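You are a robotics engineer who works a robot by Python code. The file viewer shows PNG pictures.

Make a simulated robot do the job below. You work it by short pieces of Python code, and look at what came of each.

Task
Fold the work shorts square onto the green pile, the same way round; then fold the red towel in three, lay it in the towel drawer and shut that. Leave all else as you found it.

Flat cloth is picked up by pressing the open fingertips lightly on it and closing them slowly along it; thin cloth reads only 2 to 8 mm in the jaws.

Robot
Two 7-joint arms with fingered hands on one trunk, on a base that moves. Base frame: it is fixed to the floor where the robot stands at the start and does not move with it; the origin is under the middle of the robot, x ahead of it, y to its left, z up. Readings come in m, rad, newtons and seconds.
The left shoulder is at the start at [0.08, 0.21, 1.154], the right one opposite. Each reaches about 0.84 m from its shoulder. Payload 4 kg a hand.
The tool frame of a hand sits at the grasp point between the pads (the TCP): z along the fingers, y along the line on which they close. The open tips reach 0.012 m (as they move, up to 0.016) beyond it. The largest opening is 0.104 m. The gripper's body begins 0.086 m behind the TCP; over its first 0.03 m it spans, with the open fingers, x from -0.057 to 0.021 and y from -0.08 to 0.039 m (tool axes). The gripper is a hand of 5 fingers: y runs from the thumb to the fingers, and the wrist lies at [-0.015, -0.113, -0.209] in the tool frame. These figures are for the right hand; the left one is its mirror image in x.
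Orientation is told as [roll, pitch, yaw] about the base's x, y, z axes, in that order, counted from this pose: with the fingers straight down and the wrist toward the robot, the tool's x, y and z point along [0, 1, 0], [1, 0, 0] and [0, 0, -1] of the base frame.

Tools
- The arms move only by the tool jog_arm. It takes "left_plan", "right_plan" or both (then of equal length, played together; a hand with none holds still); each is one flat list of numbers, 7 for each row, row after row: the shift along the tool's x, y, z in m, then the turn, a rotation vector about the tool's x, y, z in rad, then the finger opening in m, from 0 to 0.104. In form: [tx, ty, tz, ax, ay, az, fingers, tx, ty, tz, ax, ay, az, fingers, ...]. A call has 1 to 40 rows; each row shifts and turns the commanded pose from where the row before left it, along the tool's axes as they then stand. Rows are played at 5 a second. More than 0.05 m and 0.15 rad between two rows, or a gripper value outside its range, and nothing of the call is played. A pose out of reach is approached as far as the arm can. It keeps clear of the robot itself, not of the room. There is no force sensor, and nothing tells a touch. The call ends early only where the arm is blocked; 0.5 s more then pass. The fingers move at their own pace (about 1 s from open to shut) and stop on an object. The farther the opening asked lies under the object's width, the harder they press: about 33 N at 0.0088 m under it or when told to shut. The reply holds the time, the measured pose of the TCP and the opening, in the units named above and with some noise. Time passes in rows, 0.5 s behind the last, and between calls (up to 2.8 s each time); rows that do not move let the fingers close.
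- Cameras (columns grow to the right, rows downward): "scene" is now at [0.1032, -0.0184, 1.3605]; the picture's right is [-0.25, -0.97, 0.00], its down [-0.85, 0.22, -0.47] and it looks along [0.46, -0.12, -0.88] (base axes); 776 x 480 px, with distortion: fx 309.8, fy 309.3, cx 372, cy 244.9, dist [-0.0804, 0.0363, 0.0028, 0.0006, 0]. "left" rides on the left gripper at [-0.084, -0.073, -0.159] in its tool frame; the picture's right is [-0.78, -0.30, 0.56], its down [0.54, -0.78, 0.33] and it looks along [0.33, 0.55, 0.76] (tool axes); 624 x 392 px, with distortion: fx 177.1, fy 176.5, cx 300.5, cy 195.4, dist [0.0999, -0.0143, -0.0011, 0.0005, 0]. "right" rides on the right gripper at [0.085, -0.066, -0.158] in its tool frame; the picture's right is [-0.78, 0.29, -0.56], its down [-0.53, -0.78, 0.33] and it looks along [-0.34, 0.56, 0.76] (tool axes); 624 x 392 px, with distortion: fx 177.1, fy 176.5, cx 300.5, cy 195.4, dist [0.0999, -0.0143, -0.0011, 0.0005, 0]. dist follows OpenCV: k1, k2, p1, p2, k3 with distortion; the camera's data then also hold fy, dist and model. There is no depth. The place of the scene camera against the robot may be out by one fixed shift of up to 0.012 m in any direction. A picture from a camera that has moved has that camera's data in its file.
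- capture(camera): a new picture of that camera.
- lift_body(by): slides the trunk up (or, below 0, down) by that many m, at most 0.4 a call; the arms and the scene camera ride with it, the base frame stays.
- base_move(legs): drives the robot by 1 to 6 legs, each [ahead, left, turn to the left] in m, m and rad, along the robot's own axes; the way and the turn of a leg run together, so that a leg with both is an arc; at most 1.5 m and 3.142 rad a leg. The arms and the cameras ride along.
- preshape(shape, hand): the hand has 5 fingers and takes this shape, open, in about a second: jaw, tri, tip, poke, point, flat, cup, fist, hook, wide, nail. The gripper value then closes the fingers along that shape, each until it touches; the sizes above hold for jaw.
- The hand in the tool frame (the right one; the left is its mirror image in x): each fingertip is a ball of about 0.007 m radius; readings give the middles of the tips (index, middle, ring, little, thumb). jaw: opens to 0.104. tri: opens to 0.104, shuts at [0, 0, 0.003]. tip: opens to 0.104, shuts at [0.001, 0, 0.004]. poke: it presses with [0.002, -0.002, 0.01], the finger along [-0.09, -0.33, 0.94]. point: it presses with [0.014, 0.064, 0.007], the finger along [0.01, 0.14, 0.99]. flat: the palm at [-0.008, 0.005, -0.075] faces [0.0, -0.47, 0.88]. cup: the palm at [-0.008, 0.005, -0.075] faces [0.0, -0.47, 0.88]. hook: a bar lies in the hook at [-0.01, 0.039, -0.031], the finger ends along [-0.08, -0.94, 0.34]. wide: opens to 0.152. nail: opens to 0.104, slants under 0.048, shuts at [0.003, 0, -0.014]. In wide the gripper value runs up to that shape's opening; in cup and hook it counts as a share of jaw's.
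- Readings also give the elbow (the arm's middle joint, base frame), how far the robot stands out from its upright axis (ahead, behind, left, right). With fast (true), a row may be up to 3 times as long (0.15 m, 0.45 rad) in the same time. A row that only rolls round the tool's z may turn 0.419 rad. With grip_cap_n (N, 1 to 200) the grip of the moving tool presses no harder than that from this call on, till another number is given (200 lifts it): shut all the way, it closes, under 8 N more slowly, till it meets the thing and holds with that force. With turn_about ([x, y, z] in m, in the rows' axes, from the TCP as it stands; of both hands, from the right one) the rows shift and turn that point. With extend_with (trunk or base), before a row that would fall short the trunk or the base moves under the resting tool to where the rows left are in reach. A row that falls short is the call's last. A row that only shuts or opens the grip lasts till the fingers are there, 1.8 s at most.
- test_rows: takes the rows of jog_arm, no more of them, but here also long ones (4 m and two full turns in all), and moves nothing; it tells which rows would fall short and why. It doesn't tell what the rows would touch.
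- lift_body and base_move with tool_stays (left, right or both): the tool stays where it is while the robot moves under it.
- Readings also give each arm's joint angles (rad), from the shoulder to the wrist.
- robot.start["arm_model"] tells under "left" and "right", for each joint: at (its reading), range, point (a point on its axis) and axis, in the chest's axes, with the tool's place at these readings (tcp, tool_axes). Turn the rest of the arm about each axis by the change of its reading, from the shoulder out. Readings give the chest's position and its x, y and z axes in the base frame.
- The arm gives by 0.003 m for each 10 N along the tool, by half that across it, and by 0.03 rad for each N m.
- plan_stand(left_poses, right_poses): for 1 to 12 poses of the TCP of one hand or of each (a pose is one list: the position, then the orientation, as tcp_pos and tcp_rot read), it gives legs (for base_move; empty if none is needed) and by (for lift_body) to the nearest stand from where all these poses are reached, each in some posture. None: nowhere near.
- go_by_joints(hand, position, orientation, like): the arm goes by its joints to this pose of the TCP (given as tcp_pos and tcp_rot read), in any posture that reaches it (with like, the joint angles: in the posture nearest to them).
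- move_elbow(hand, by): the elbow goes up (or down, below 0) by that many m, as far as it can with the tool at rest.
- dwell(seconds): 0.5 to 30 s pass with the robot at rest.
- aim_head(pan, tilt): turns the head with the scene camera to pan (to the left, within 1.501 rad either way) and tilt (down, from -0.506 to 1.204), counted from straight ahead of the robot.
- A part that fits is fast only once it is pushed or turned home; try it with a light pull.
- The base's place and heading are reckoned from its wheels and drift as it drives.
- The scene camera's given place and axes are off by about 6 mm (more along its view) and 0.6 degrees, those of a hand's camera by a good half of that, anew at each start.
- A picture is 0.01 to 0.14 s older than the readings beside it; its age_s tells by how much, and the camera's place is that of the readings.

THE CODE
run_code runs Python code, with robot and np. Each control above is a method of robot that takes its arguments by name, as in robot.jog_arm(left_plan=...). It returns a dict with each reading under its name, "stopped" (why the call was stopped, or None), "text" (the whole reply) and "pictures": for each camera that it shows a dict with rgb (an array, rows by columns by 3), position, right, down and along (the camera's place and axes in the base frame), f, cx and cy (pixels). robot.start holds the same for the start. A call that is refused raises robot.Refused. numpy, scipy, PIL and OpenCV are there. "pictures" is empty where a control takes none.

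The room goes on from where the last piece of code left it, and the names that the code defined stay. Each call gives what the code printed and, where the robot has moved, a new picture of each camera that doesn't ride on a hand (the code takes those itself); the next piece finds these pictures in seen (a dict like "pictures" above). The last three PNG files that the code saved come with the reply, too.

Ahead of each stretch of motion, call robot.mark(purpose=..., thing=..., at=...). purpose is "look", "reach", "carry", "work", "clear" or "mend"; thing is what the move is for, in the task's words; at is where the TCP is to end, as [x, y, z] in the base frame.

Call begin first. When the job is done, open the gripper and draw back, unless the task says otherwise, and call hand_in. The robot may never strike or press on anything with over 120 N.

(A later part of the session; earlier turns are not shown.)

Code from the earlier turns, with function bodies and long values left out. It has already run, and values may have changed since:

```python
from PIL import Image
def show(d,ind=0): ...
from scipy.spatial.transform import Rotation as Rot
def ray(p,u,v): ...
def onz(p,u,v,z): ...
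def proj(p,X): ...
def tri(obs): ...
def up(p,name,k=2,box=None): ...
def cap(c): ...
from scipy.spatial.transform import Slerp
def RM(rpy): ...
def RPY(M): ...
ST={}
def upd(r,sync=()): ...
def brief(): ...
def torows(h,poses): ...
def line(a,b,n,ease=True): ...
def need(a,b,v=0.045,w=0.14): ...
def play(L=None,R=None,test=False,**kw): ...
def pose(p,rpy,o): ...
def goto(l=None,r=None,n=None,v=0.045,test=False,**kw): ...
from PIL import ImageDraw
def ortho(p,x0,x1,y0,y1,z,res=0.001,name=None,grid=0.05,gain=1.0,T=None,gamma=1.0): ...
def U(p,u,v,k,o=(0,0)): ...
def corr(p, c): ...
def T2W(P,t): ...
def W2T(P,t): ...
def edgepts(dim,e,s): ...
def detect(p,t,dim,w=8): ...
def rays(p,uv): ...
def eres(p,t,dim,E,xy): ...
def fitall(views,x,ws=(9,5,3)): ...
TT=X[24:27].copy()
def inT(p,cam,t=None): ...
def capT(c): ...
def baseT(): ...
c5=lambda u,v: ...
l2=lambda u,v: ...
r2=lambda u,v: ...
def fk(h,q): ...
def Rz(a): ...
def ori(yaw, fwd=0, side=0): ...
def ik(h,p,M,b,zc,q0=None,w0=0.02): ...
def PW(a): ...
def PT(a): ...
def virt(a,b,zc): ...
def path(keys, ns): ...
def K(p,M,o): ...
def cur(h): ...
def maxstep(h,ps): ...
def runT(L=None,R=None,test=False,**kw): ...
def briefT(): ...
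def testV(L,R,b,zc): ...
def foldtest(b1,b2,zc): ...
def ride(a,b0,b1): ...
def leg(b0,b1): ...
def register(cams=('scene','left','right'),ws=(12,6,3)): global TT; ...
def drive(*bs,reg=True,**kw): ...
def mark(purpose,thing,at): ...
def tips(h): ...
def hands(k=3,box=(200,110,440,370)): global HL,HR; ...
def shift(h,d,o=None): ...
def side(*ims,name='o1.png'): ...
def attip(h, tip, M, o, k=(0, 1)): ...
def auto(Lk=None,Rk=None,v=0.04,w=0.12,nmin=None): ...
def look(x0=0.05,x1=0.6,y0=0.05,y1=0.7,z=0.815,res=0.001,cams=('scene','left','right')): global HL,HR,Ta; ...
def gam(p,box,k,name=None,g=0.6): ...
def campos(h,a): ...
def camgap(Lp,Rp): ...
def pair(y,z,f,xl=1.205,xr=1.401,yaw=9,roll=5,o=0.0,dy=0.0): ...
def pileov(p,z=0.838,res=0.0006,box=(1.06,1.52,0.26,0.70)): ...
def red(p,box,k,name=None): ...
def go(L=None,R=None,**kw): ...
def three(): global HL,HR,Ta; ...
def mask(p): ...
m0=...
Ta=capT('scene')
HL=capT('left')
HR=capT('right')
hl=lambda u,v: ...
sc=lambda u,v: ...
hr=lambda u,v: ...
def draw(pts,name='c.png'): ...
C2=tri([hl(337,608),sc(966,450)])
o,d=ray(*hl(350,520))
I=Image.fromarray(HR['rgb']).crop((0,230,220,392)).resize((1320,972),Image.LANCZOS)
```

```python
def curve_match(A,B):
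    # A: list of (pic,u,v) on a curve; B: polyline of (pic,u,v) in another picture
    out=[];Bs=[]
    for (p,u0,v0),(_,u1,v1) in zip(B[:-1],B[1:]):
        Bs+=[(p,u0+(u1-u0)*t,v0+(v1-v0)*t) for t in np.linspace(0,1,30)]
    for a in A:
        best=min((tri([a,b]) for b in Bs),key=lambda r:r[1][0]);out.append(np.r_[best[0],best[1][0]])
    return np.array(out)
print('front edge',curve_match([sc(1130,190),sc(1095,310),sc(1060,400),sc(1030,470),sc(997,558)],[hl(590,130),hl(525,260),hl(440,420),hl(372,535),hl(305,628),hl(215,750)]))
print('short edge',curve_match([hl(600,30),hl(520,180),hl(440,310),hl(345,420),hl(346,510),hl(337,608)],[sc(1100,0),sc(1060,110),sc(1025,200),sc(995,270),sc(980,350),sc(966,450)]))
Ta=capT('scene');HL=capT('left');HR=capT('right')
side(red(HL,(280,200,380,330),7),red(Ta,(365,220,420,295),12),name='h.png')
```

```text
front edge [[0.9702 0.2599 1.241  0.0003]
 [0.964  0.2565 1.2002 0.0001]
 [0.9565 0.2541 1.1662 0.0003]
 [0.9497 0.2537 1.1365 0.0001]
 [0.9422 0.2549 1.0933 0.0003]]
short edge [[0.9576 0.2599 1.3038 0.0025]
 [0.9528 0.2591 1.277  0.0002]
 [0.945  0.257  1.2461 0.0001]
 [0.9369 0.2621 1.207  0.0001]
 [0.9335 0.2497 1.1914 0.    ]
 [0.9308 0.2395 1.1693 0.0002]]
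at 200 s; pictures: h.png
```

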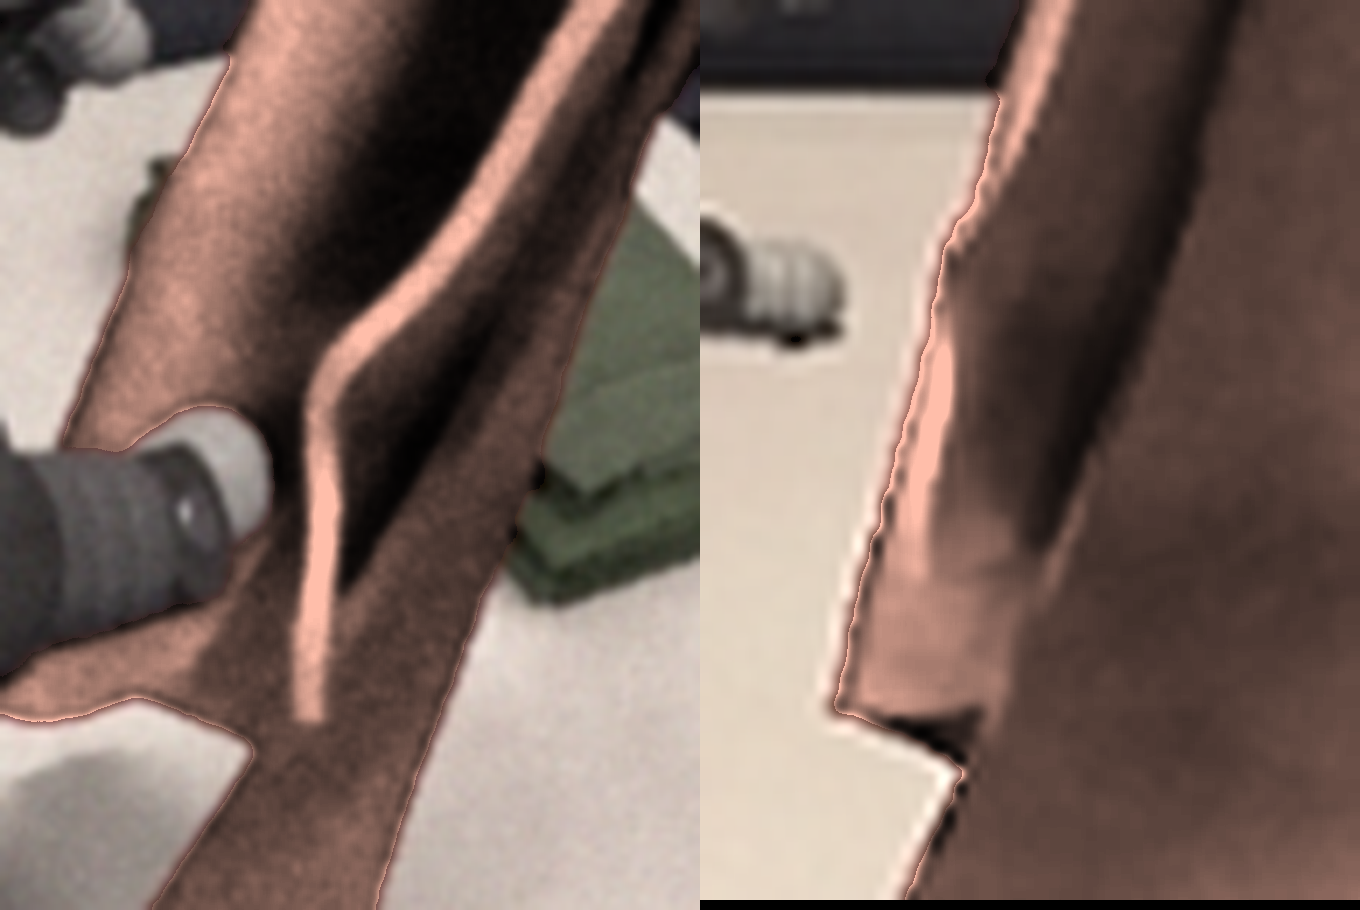

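```python
az=np.array([0.74,0.54,-0.40]);az/=np.linalg.norm(az);ay=np.array([-0.66,0.69,-0.25]);ay-=az*(ay@az);ay/=np.linalg.norm(ay);Mg=np.stack([np.cross(ay,az),ay,az],1)
Pg=np.array([0.9437,0.256,1.182]);print(Mg)
mark('mend','red towel',Pg)
pre=K(Pg-0.04*az+0.008*ay,Mg,0.04);a=cur('left')
mid=K([0.893,0.262,1.21],Slerp([0,1],Rot.from_matrix([a[1],Mg]))(0.5).as_matrix(),0.044)
Lp,_=auto([mid,pre],None,v=0.02,w=0.09);print(camgap(Lp,None).min());go(L=Lp)
Ta=capT('scene');HL=capT('left');HR=capT('right');print(tips('left'))
def drawp(pts,views,name='h.png'):
    ims=[]
    for p,box,k in views:
        I=red(p,box,k);d=ImageDraw.Draw(I)
        for i,X in enumerate(pts):
            u,v=proj(p,X)[0];u=(u+.5-box[0])*k;v=(v+.5-box[1])*k;d.ellipse([u-4,v-4,u+4,v+4],outline=(0,255,0));d.text((u+6,v-4),str(i),fill=(0,255,255))
        ims.append(I)
    side(*ims,name=name)
drawp([C2[0],Pg,[0.959,0.255,1.18]],[(HL,(250,150,420,340),5),(Ta,(330,200,430,310),8.6)])
```

```text
[[-0.1429 -0.6569  0.7403]
 [-0.4551  0.7078  0.5402]
 [-0.8789 -0.2597 -0.4002]]
0.136
t 202.7 stopped None baseT [ 0.9222 -0.2511  1.5745] chest z 1.3651
  left [0.9062 0.2401 1.1963] err [-0.0027  0.      0.0004] rot err [-0.001 -0.004 -0.005] open 0.0398 elbow [ 0.642 -0.079  1.088] q [0.487, 0.421, -1.133, 2.161, -0.136, -1.384, 2.084]
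  right [0.9873 0.3001 1.3853] err [-0.0027  0.0001  0.0003] rot err [-0.004 -0.006 -0.001] open 0.0038 elbow [1.196 0.078 1.212] q [0.211, 1.091, -0.592, 2.004, 0.208, -1.583, 0.487]
[[0.892  0.2644 1.1919]
 [0.8904 0.2567 1.1777]
 [0.884  0.2475 1.1651]
 [0.8721 0.2356 1.1552]
 [0.9266 0.2222 1.2026]]
at 203 s; pictures: scene, h.png
```

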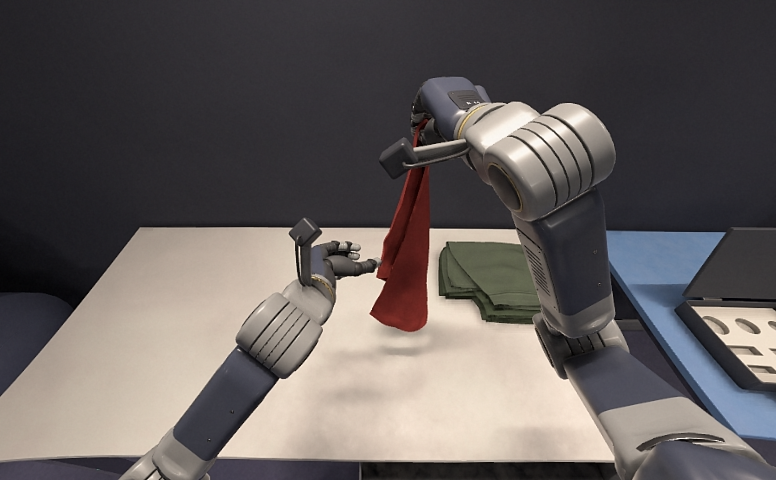

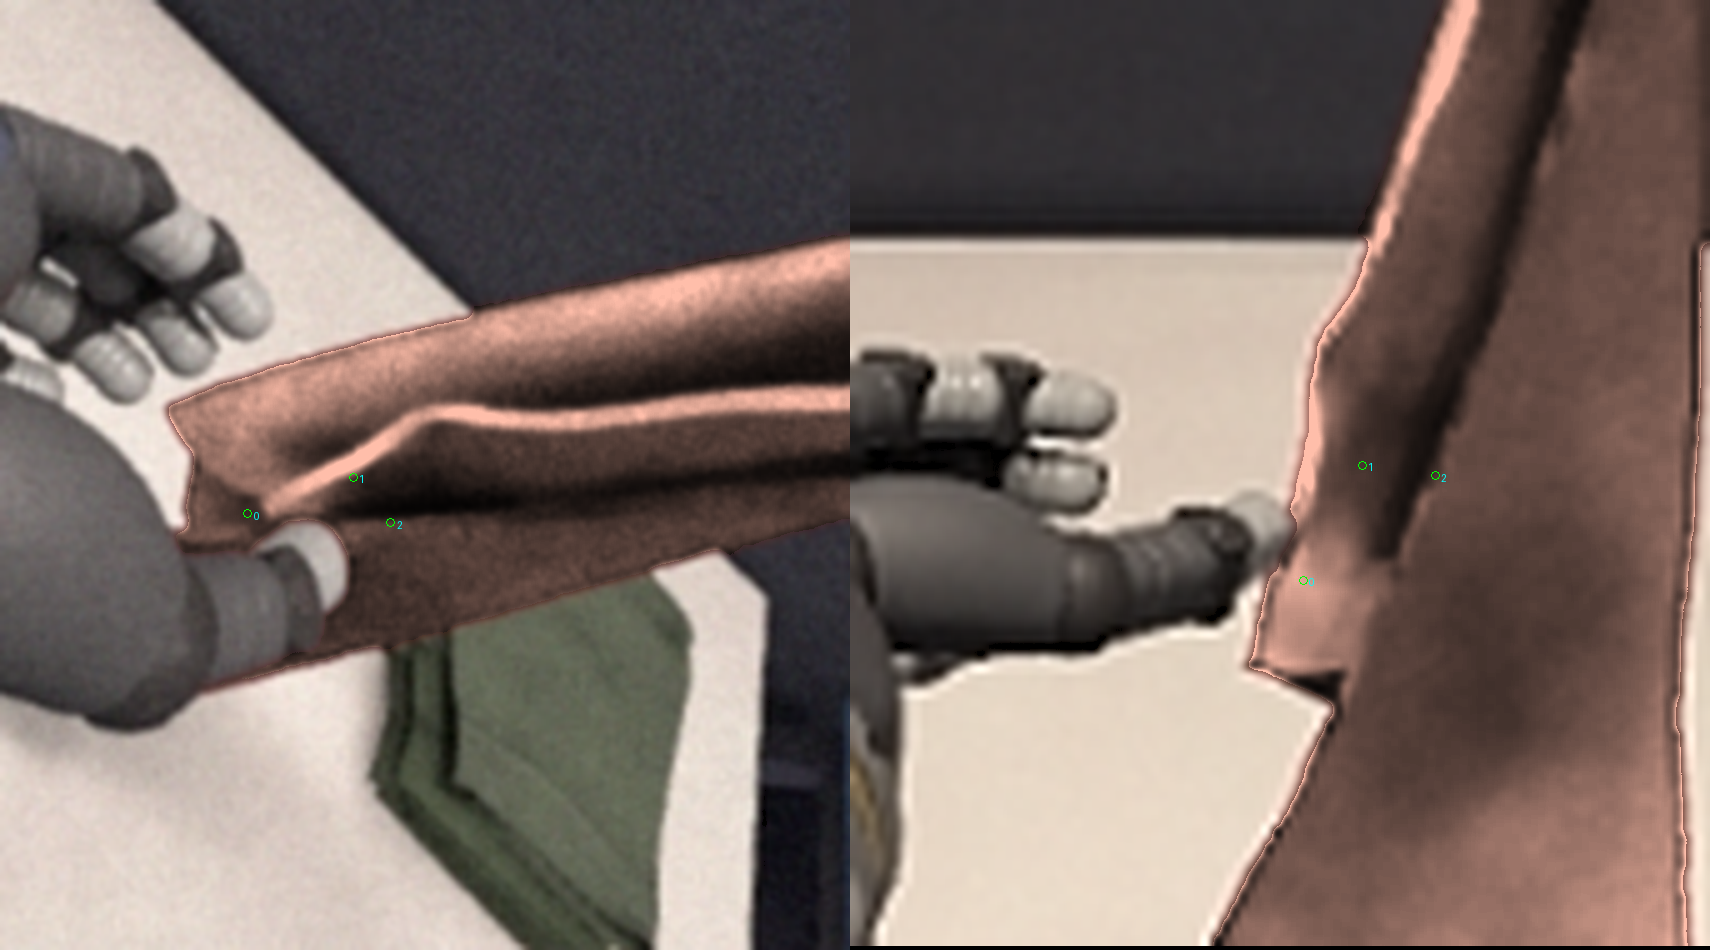

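```python
Pc=Pg+[0.003,0.003,0.001]
A=K(Pc+0.007*ay,Mg,0.036);B=K(Pc+0.001*az,Mg,0.0)
go(L=path([cur('left'),A],[5])+line(A,B,6,False)+[B])
Ta=capT('scene');HL=capT('left');HR=capT('right');print(ST['left_fingertips'])
drawp([],[(HL,(250,150,420,340),5),(Ta,(330,200,430,310),8.6)])
```

```text
t 205.8 stopped None baseT [ 0.9222 -0.2511  1.5745] chest z 1.3651
  left [0.9457 0.2598 1.1831] err [-0.0018  0.0002  0.0005] rot err [-0.001 -0.004 -0.003] open 0.0 elbow [ 0.652 -0.05   1.097] q [0.316, 0.497, -1.096, 2.016, -0.188, -1.358, 2.208]
  right [0.9873 0.3    1.3852] err [-0.0027  0.      0.0002] rot err [-0.004 -0.006 -0.001] open 0.0038 elbow [1.196 0.078 1.212] q [0.211, 1.091, -0.592, 2.005, 0.208, -1.583, 0.487]
[[-0.007, 0.0034, 0.0058], [0.0112, 0.0042, 0.005], [0.0272, 0.0014, 0.001], [0.0423, 0.0024, -0.0121], [0.0003, -0.0113, 0.0043]]
at 206 s; pictures: scene, h.png
```

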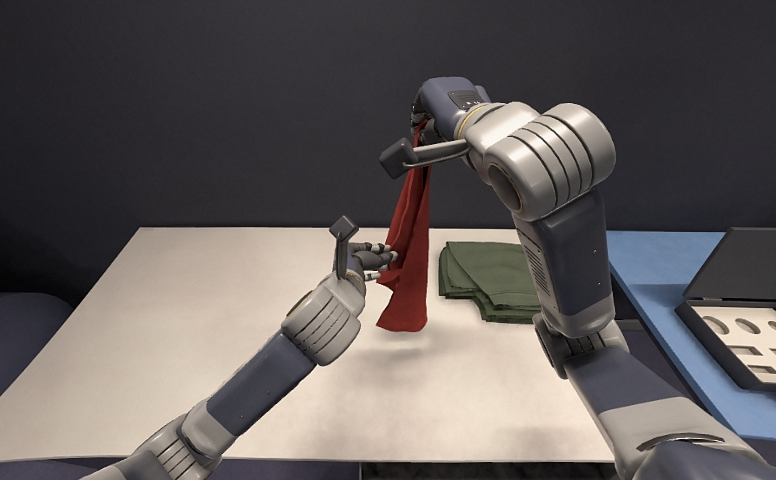

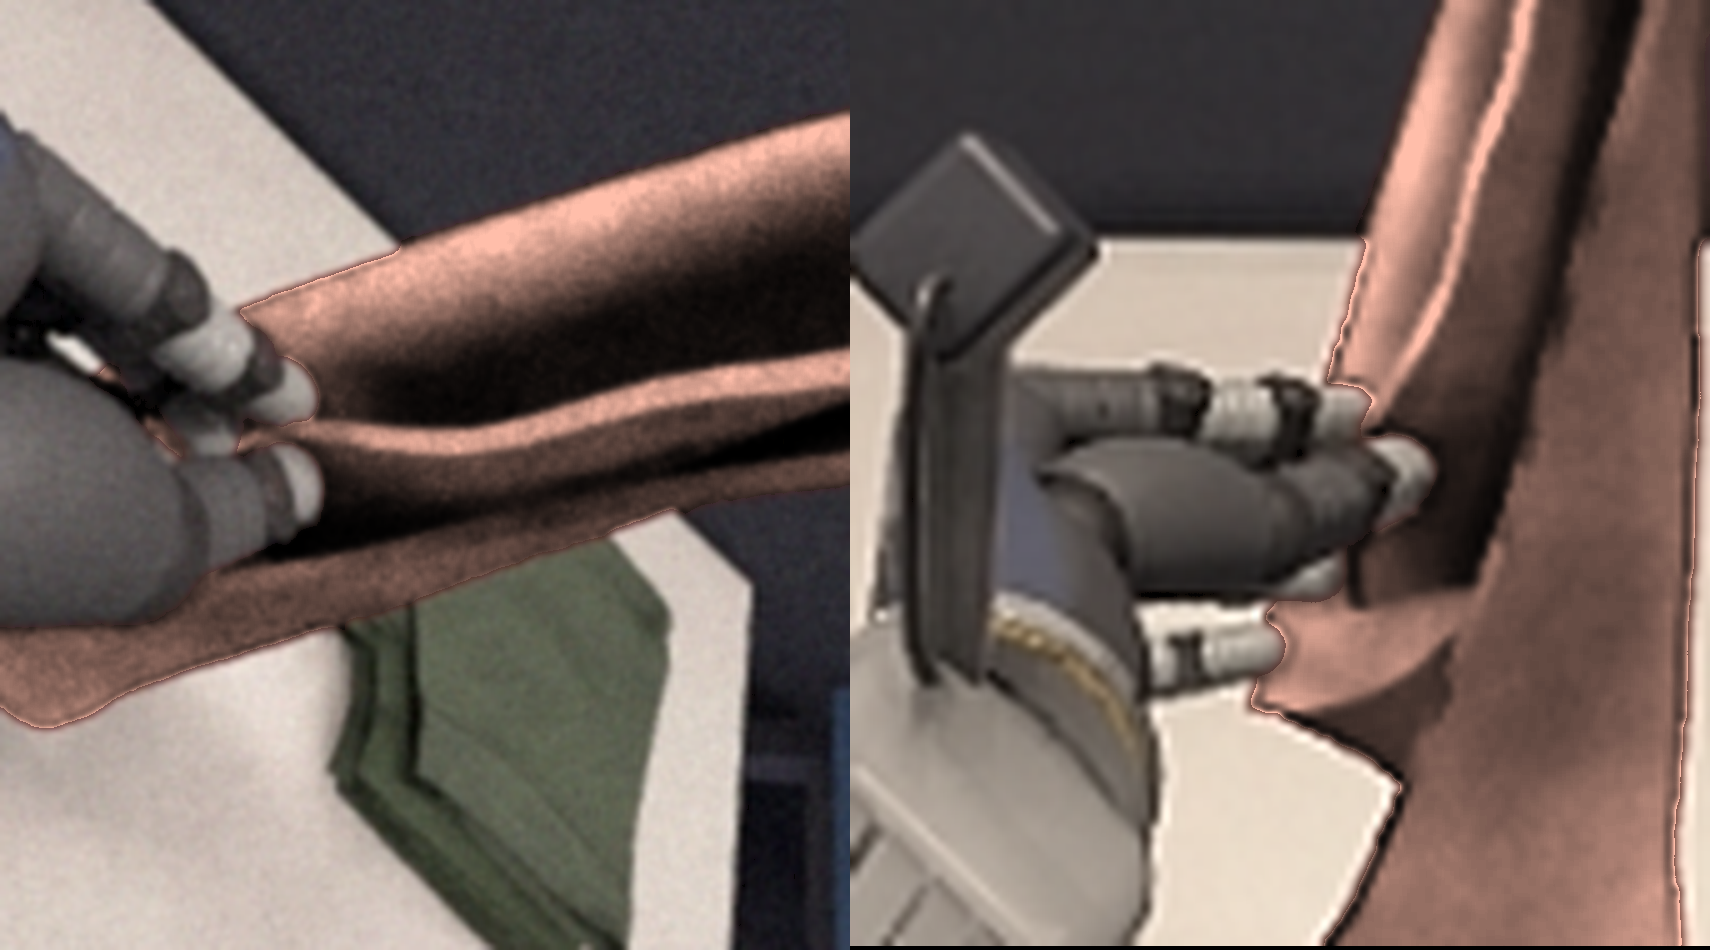

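```python
upd(robot.dwell(seconds=0.5));print(ST['left_opening'],ST['left_fingertips'])
Ta=capT('scene');HL=capT('left');HR=capT('right')
drawp([],[(HL,(260,190,370,290),7),(Ta,(360,225,420,295),10),(HR,(70,300,170,392),6)])
```

```text
0.0 [[-0.0065, 0.0002, 0.0047], [0.0111, 0.0048, 0.004], [0.0266, -0.0003, 0.0003], [0.0423, 0.0024, -0.0121], [0.0025, -0.0047, 0.0029]]
at 209 s; pictures: scene, h.png
```

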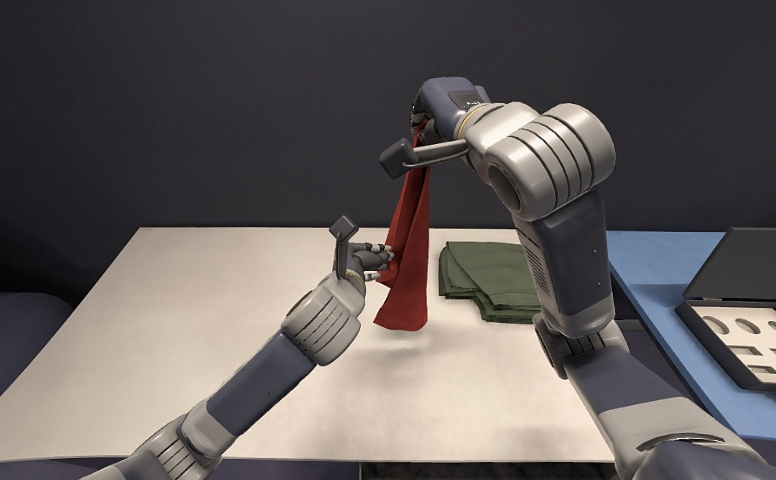

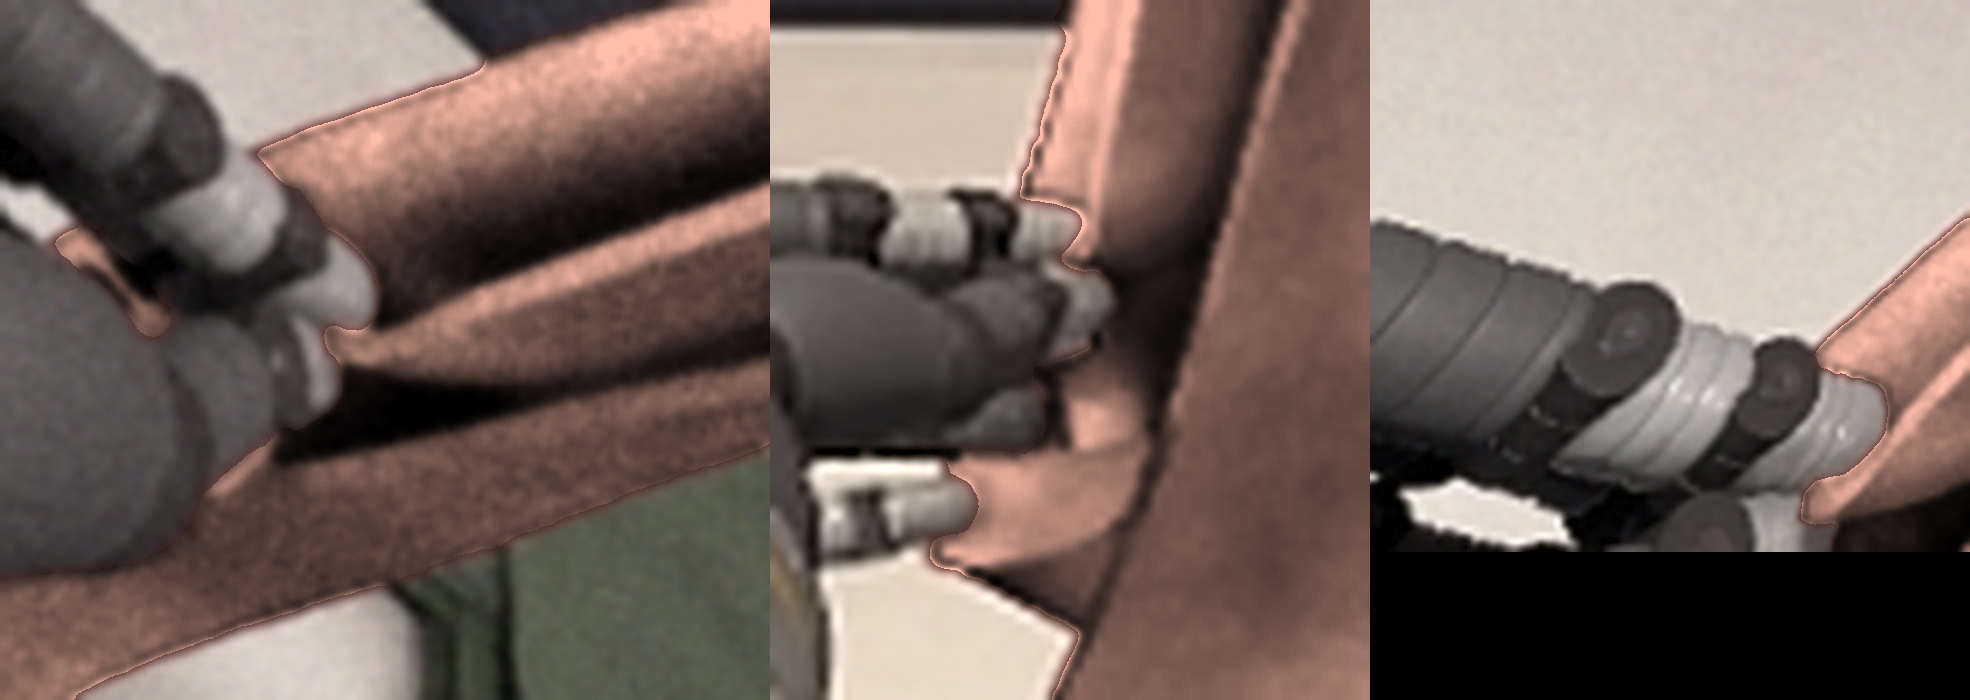

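```python
A=K(Pc+0.004*ay,Mg,0.03)
go(L=line(cur('left'),A,3,False)+[A]*4)
Ta=capT('scene');HL=capT('left');HR=capT('right');print(tips('left'))
drawp([],[(HL,(260,180,380,290),7),(Ta,(360,225,420,295),11)])
```

```text
t 210.7 stopped None baseT [ 0.9222 -0.2511  1.5745] chest z 1.3651
  left [0.9419 0.2618 1.1821] err [-0.0022 -0.0001  0.0001] rot err [-0.001 -0.004 -0.003] open 0.0322 elbow [ 0.651 -0.052  1.096] q [0.332, 0.49, -1.094, 2.016, -0.182, -1.346, 2.194]
  right [0.9873 0.3    1.3853] err [-0.0027  0.      0.0003] rot err [-0.004 -0.006 -0.001] open 0.0038 elbow [1.196 0.078 1.212] q [0.211, 1.091, -0.592, 2.005, 0.208, -1.583, 0.487]
[[0.931  0.2823 1.1798]
 [0.9276 0.2742 1.1652]
 [0.9236 0.2649 1.152 ]
 [0.9109 0.2523 1.1429]
 [0.9605 0.2462 1.1869]]
at 211 s; pictures: scene, h.png
```

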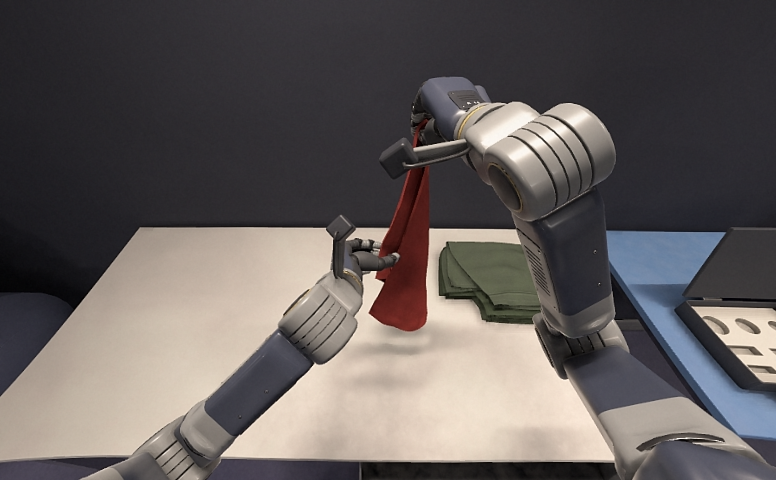

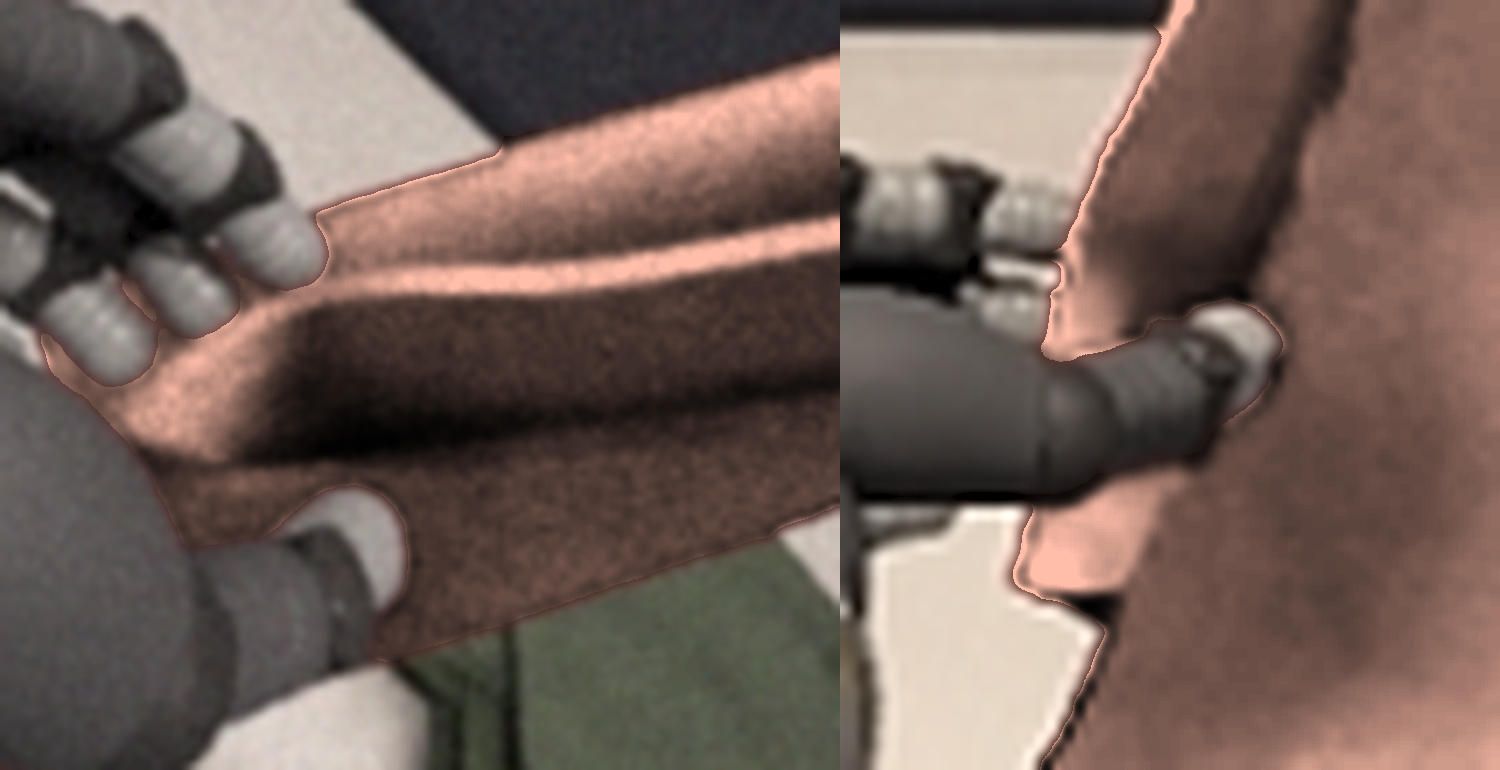

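```python
Ta=capT('scene');HL=capT('left');HR=capT('right')
drawp([],[(HL,(260,180,380,290),7),(Ta,(360,225,420,295),11),(HR,(70,300,190,392),4)])
```

```text
at 211 s; pictures: h.png
```

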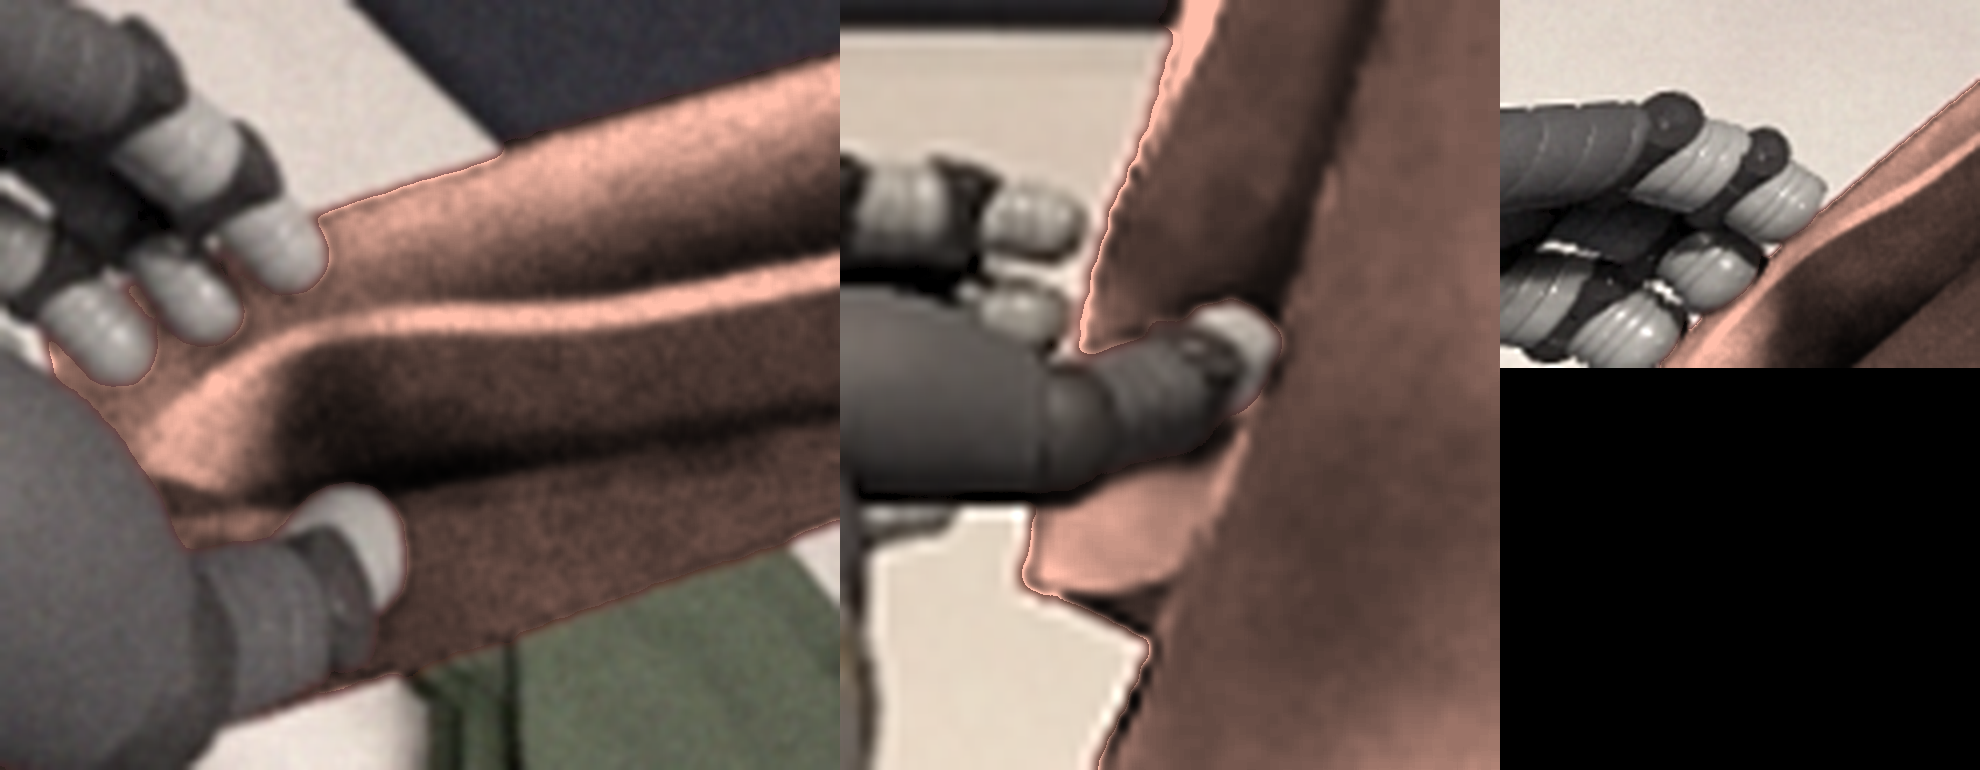

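```python
print(briefT())
```

```text
t 210.7 stopped None baseT [ 0.9222 -0.2511  1.5745] chest z 1.3651
  left [0.9419 0.2618 1.1821] err [-0.0022 -0.0001  0.0001] rot err [-0.001 -0.004 -0.003] open 0.0322 elbow [ 0.651 -0.052  1.096] q [0.332, 0.49, -1.094, 2.016, -0.182, -1.346, 2.194]
  right [0.9873 0.3    1.3853] err [-0.0027  0.      0.0003] rot err [-0.004 -0.006 -0.001] open 0.0038 elbow [1.196 0.078 1.212] q [0.211, 1.091, -0.592, 2.005, 0.208, -1.583, 0.487]
None
at 211 s; pictures: none, as the robot has not moved
```

```python
three()
side(red(HL,(180,30,540,392),2.4),red(HR,(100,30,460,392),2.4),name='h.png')
Image.fromarray(Ta['rgb']).resize((1552,960),Image.LANCZOS).save('o1.png')
print(tips('left'));print(tips('right'))
for p in (Ta,HL,HR):print(p['position'],p['along'])
```

```text
[[0.931  0.2823 1.1798]
 [0.9276 0.2742 1.1652]
 [0.9236 0.2649 1.152 ]
 [0.9109 0.2523 1.1429]
 [0.9605 0.2462 1.1869]]
[[0.9795 0.3098 1.3892]
 [0.9953 0.3148 1.3898]
 [1.0128 0.3111 1.3875]
 [1.0292 0.3061 1.3987]
 [0.9894 0.3021 1.3878]]
[ 0.9139 -0.1208  1.5918] [-0.0018  0.697  -0.7171]
[0.8877 0.1625 1.3404] [ 0.154   0.6519 -0.7425]
[0.9307 0.1233 1.4643] [ 0.143   0.9633 -0.227 ]
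at 211 s; pictures: c.png, h.png, o1.png
```

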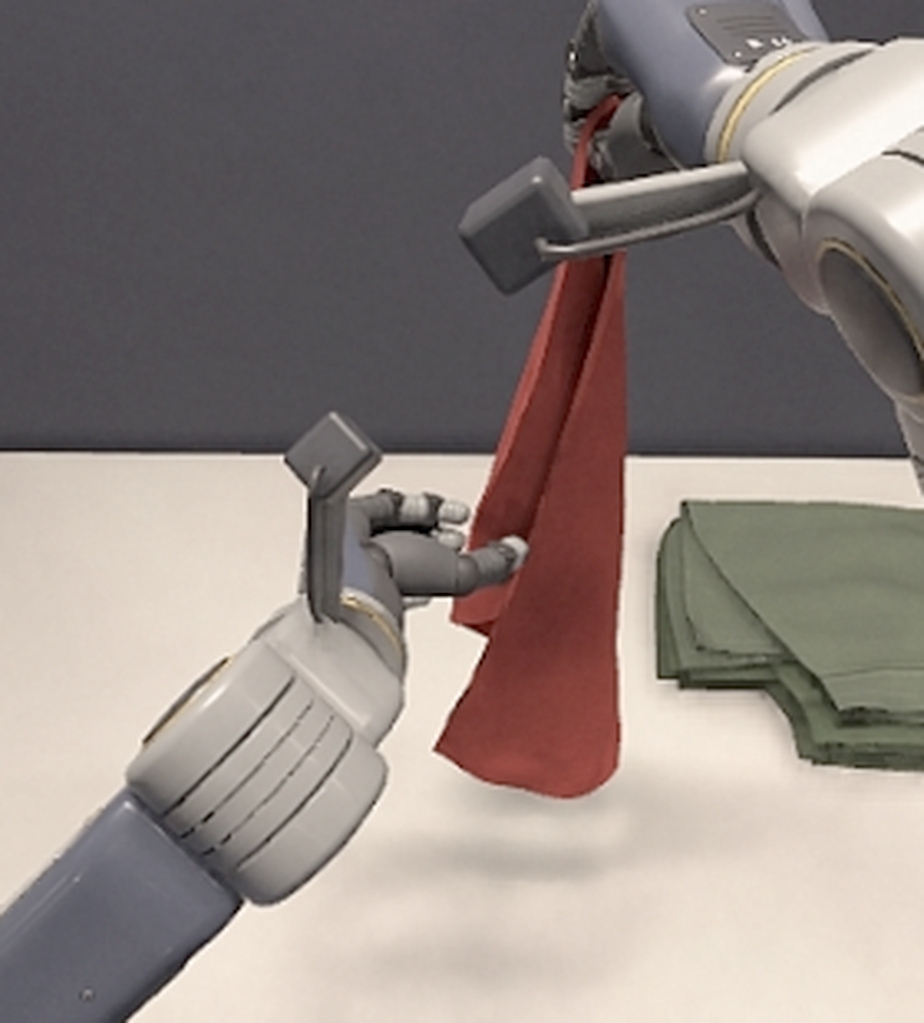

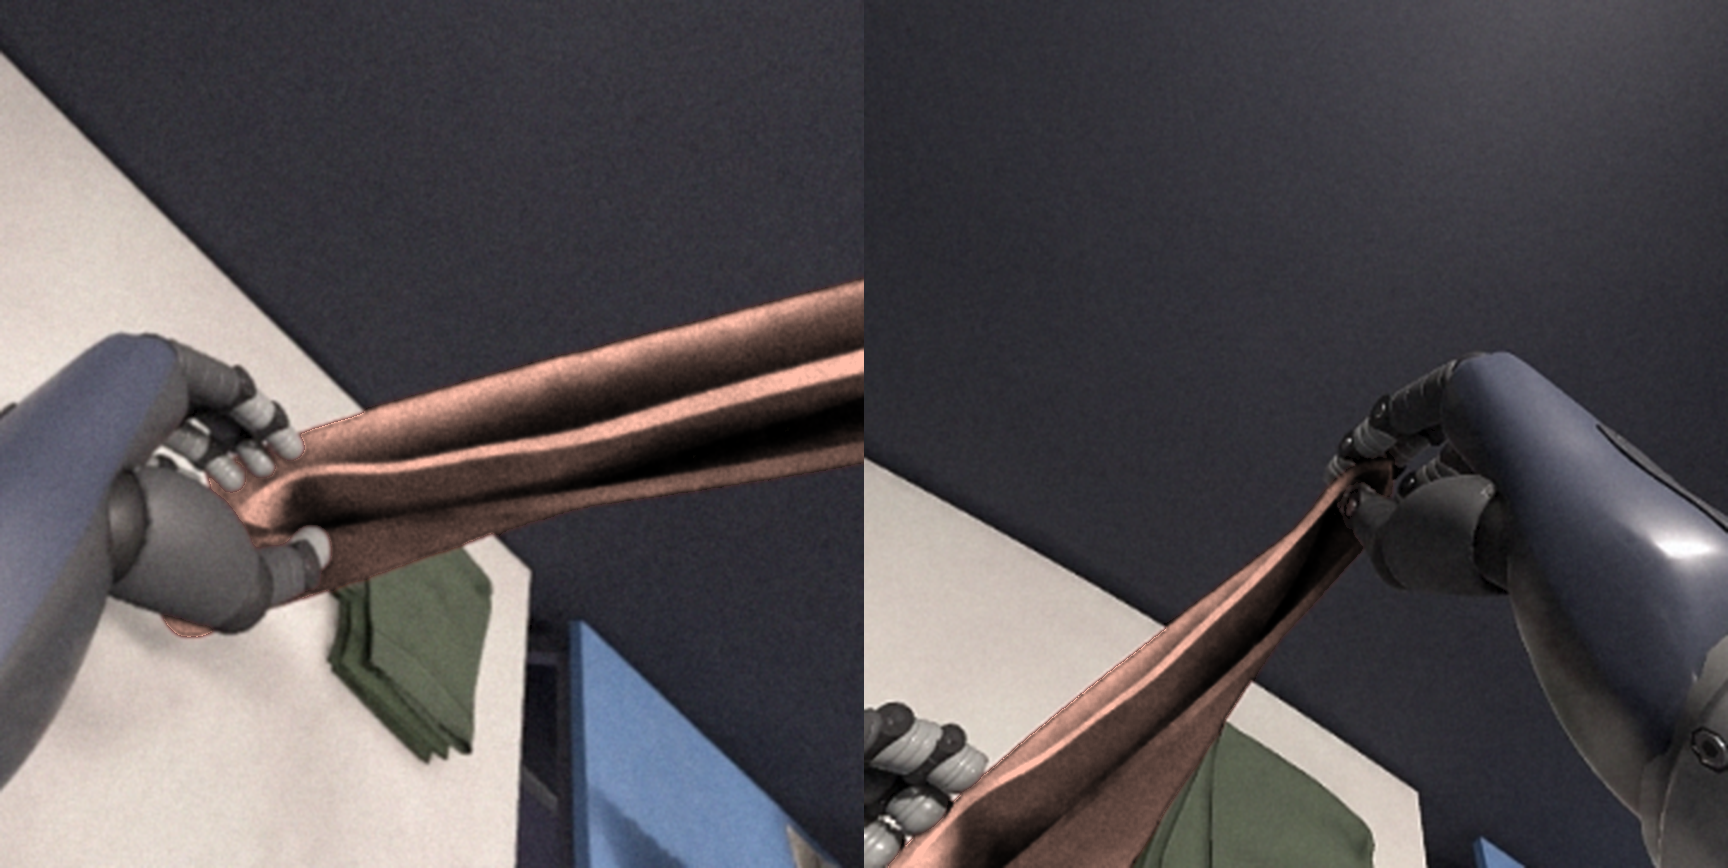

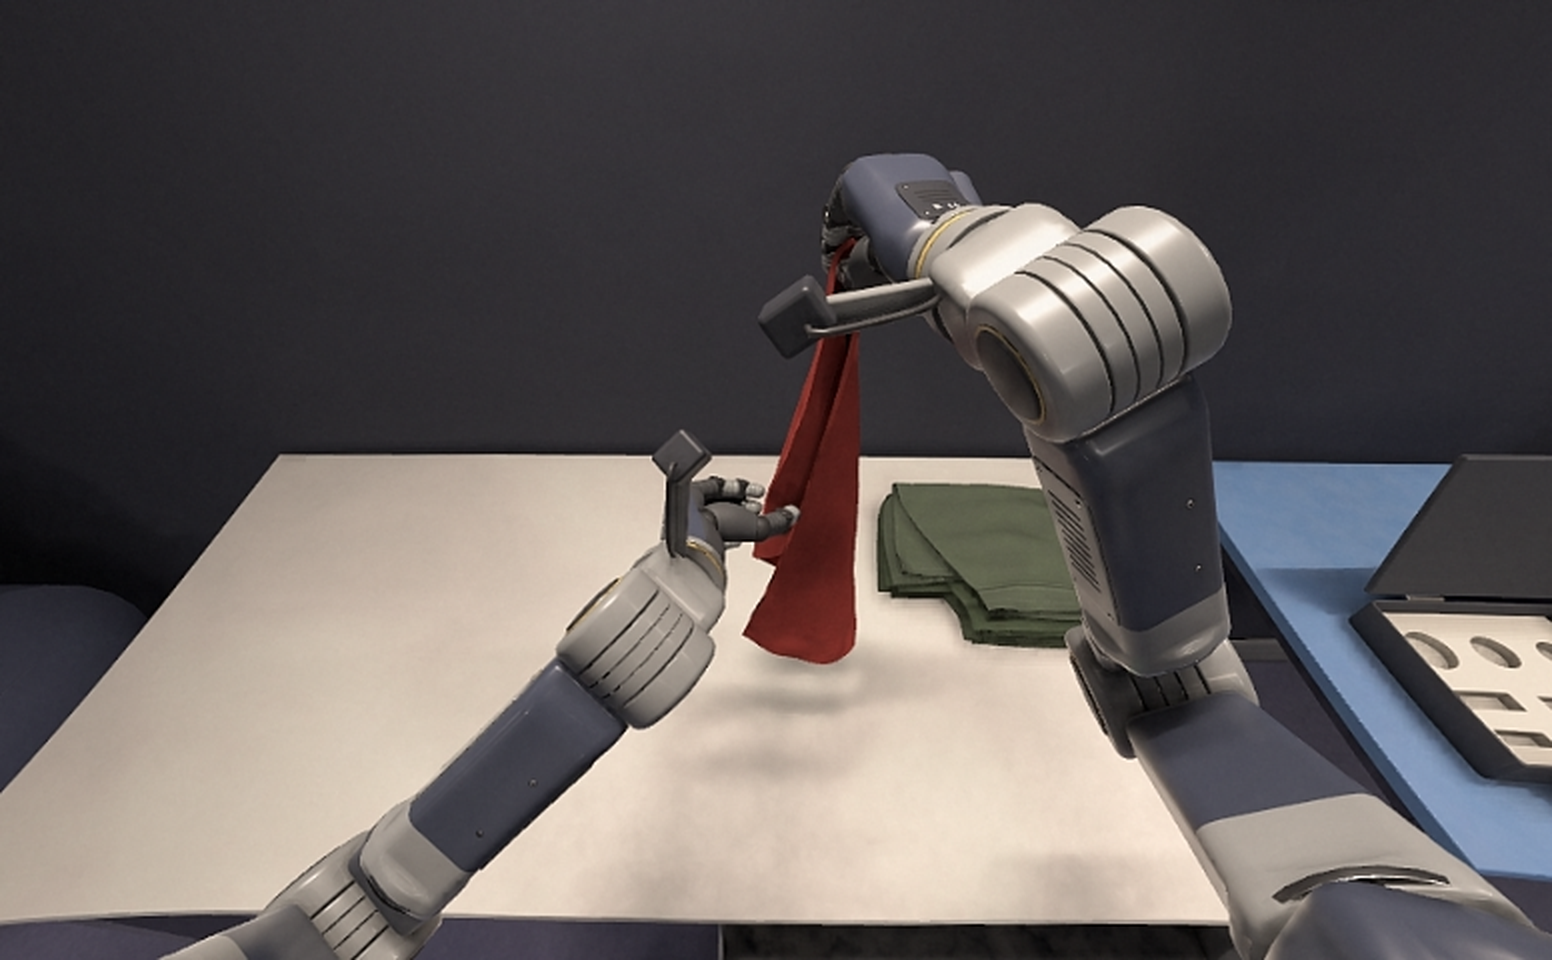

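```python
side(red(HL,(240,180,380,310),6),red(Ta,(350,210,440,300),8.6),name='h.png')
red(HR,(60,270,220,392),6,'c.png')
```

```text
at 211 s; pictures: h.png, c.png
```

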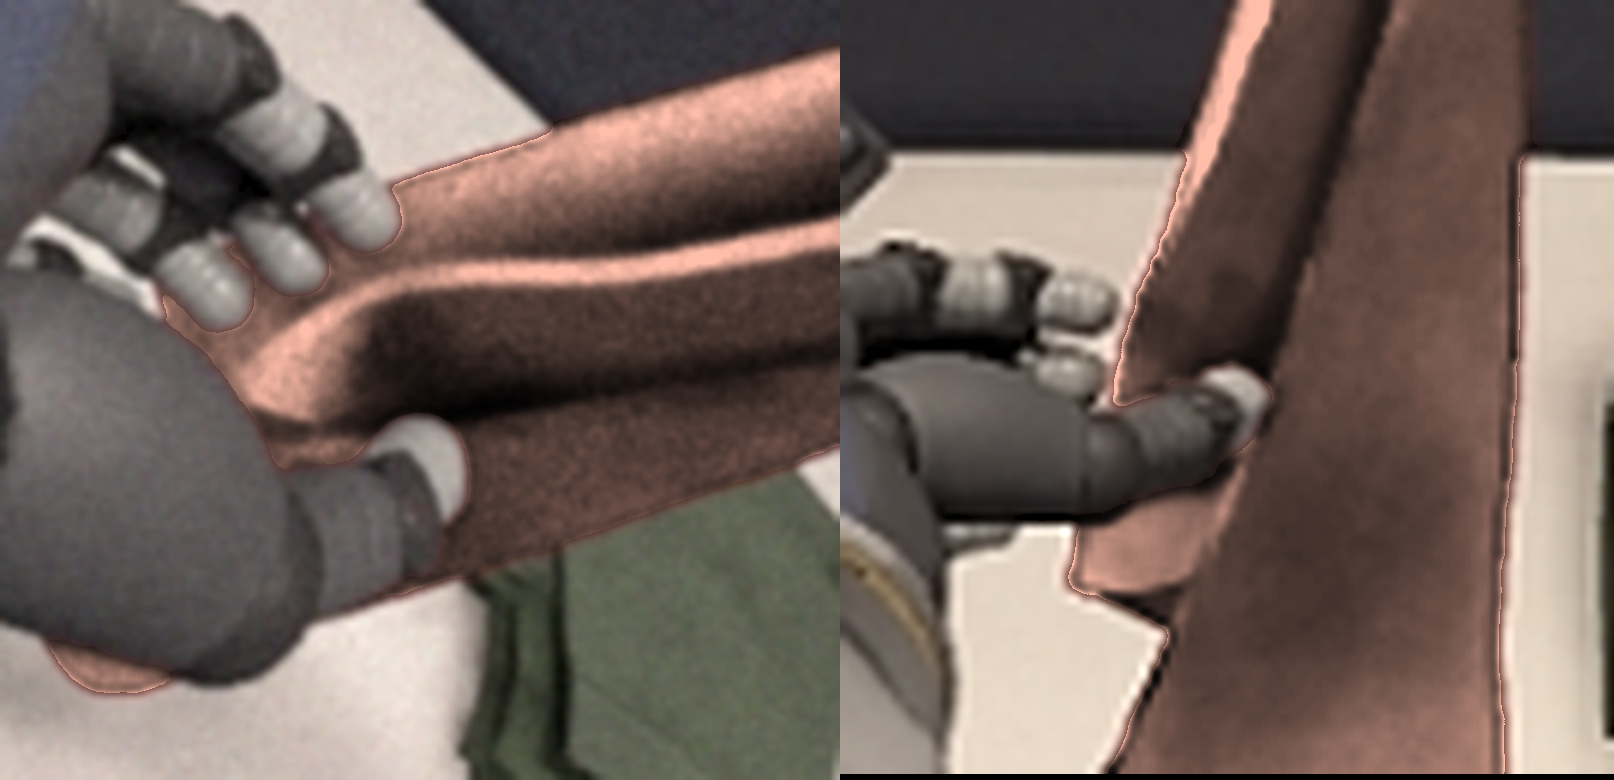

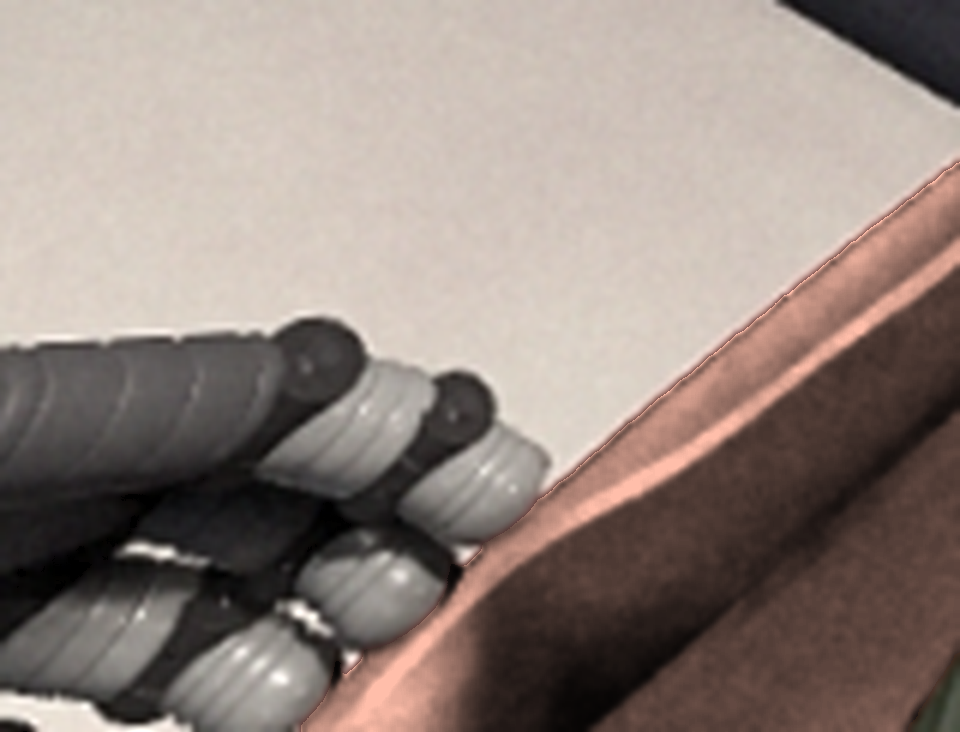

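```python
oL=(240,180);oS=(350,210);oR=(60,270)
cX,e=tri([U(HL,243,392,6,oL),U(Ta,278,400,8.6,oS)]);print('corner',cX,e)
EL=[U(HL,u,v,6,oL) for u,v in [(840,230),(700,255),(600,272),(500,272),(420,275),(350,305),(290,345),(245,385)]]
ES=[U(Ta,u,v,8.6,oS) for u,v in [(420,0),(390,100),(350,195),(320,260),(295,315),(278,400)]]
ER=[U(HR,u,v,6,oR) for u,v in [(960,245),(820,355),(690,455),(600,505),(500,570),(420,650),(370,700)]]
A=curve_match(EL,ES);B=curve_match(EL,ER);print(A);print(B)
p=W2T(ST['left_tcp_pos'],TT)[0];M=Rz(-TT[2])@RM(ST['left_tcp_rot'])
print(M.T)
print('tool',(A[:,:3]-p)@M)
FL=[U(HL,u,v,6,oL) for u,v in [(840,365),(700,385),(560,412),(470,425),(370,440),(280,445)]]
FS=[U(Ta,u,v,8.6,oS) for u,v in [(555,0),(515,120),(470,260),(435,400),(400,480),(360,570),(325,635)]]
C=curve_match(FL,FS);print(C);print((C[:,:3]-p)@M)
print((tips('left')-p)@M)
```

```text
corner [0.9281 0.2273 1.2052] [0.0019613990650496267, 0.001961399065049467]
[[0.9512 0.2507 1.2764 0.0001]
 [0.9482 0.2507 1.2603 0.0001]
 [0.9443 0.2489 1.248  0.0001]
 [0.9408 0.2523 1.2305 0.0001]
 [0.9369 0.2541 1.2147 0.    ]
 [0.9328 0.2475 1.2058 0.0001]
 [0.9307 0.2401 1.198  0.0001]
 [0.9283 0.2291 1.2032 0.0019]]
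[[0.9533 0.2538 1.2743 0.    ]
 [0.9493 0.2523 1.2587 0.    ]
 [0.9441 0.2485 1.2485 0.    ]
 [0.9404 0.2517 1.2312 0.    ]
 [0.9372 0.2548 1.2137 0.    ]
 [0.9342 0.2499 1.2019 0.    ]
 [0.9329 0.2462 1.1895 0.0014]
 [0.9331 0.245  1.1812 0.0059]]
[[-0.1378 -0.4551 -0.8797]
 [-0.6584  0.7057 -0.2619]
 [ 0.74    0.5431 -0.3969]]
tool [[-0.0792 -0.0386 -0.0366]
 [-0.0646 -0.0324 -0.0324]
 [-0.0524 -0.0279 -0.0313]
 [-0.0382 -0.0186 -0.0252]
 [-0.0245 -0.0106 -0.0209]
 [-0.0131 -0.0103 -0.0239]
 [-0.0026 -0.012  -0.0263]
 [-0.0019 -0.0196 -0.0362]]
[[0.9743 0.2567 1.2576 0.0001]
 [0.9712 0.2557 1.2386 0.0002]
 [0.9671 0.2525 1.2155 0.    ]
 [0.9651 0.2526 1.1955 0.0001]
 [0.9612 0.2512 1.1712 0.0001]
 [0.9554 0.2503 1.1468 0.0001]]
[[-0.0686 -0.0447 -0.0088]
 [-0.051  -0.0384 -0.0041]
 [-0.0286 -0.0319  0.0003]
 [-0.0108 -0.0252  0.0069]
 [ 0.0117 -0.0173  0.0128]
 [ 0.0344 -0.0077  0.0177]]
[[-0.0058  0.0223  0.004 ]
 [ 0.0112  0.0226  0.0029]
 [ 0.0276  0.0222  0.0001]
 [ 0.043   0.024  -0.0125]
 [ 0.0003 -0.0245  0.0034]]
at 211 s; pictures: none, as the robot has not moved
```

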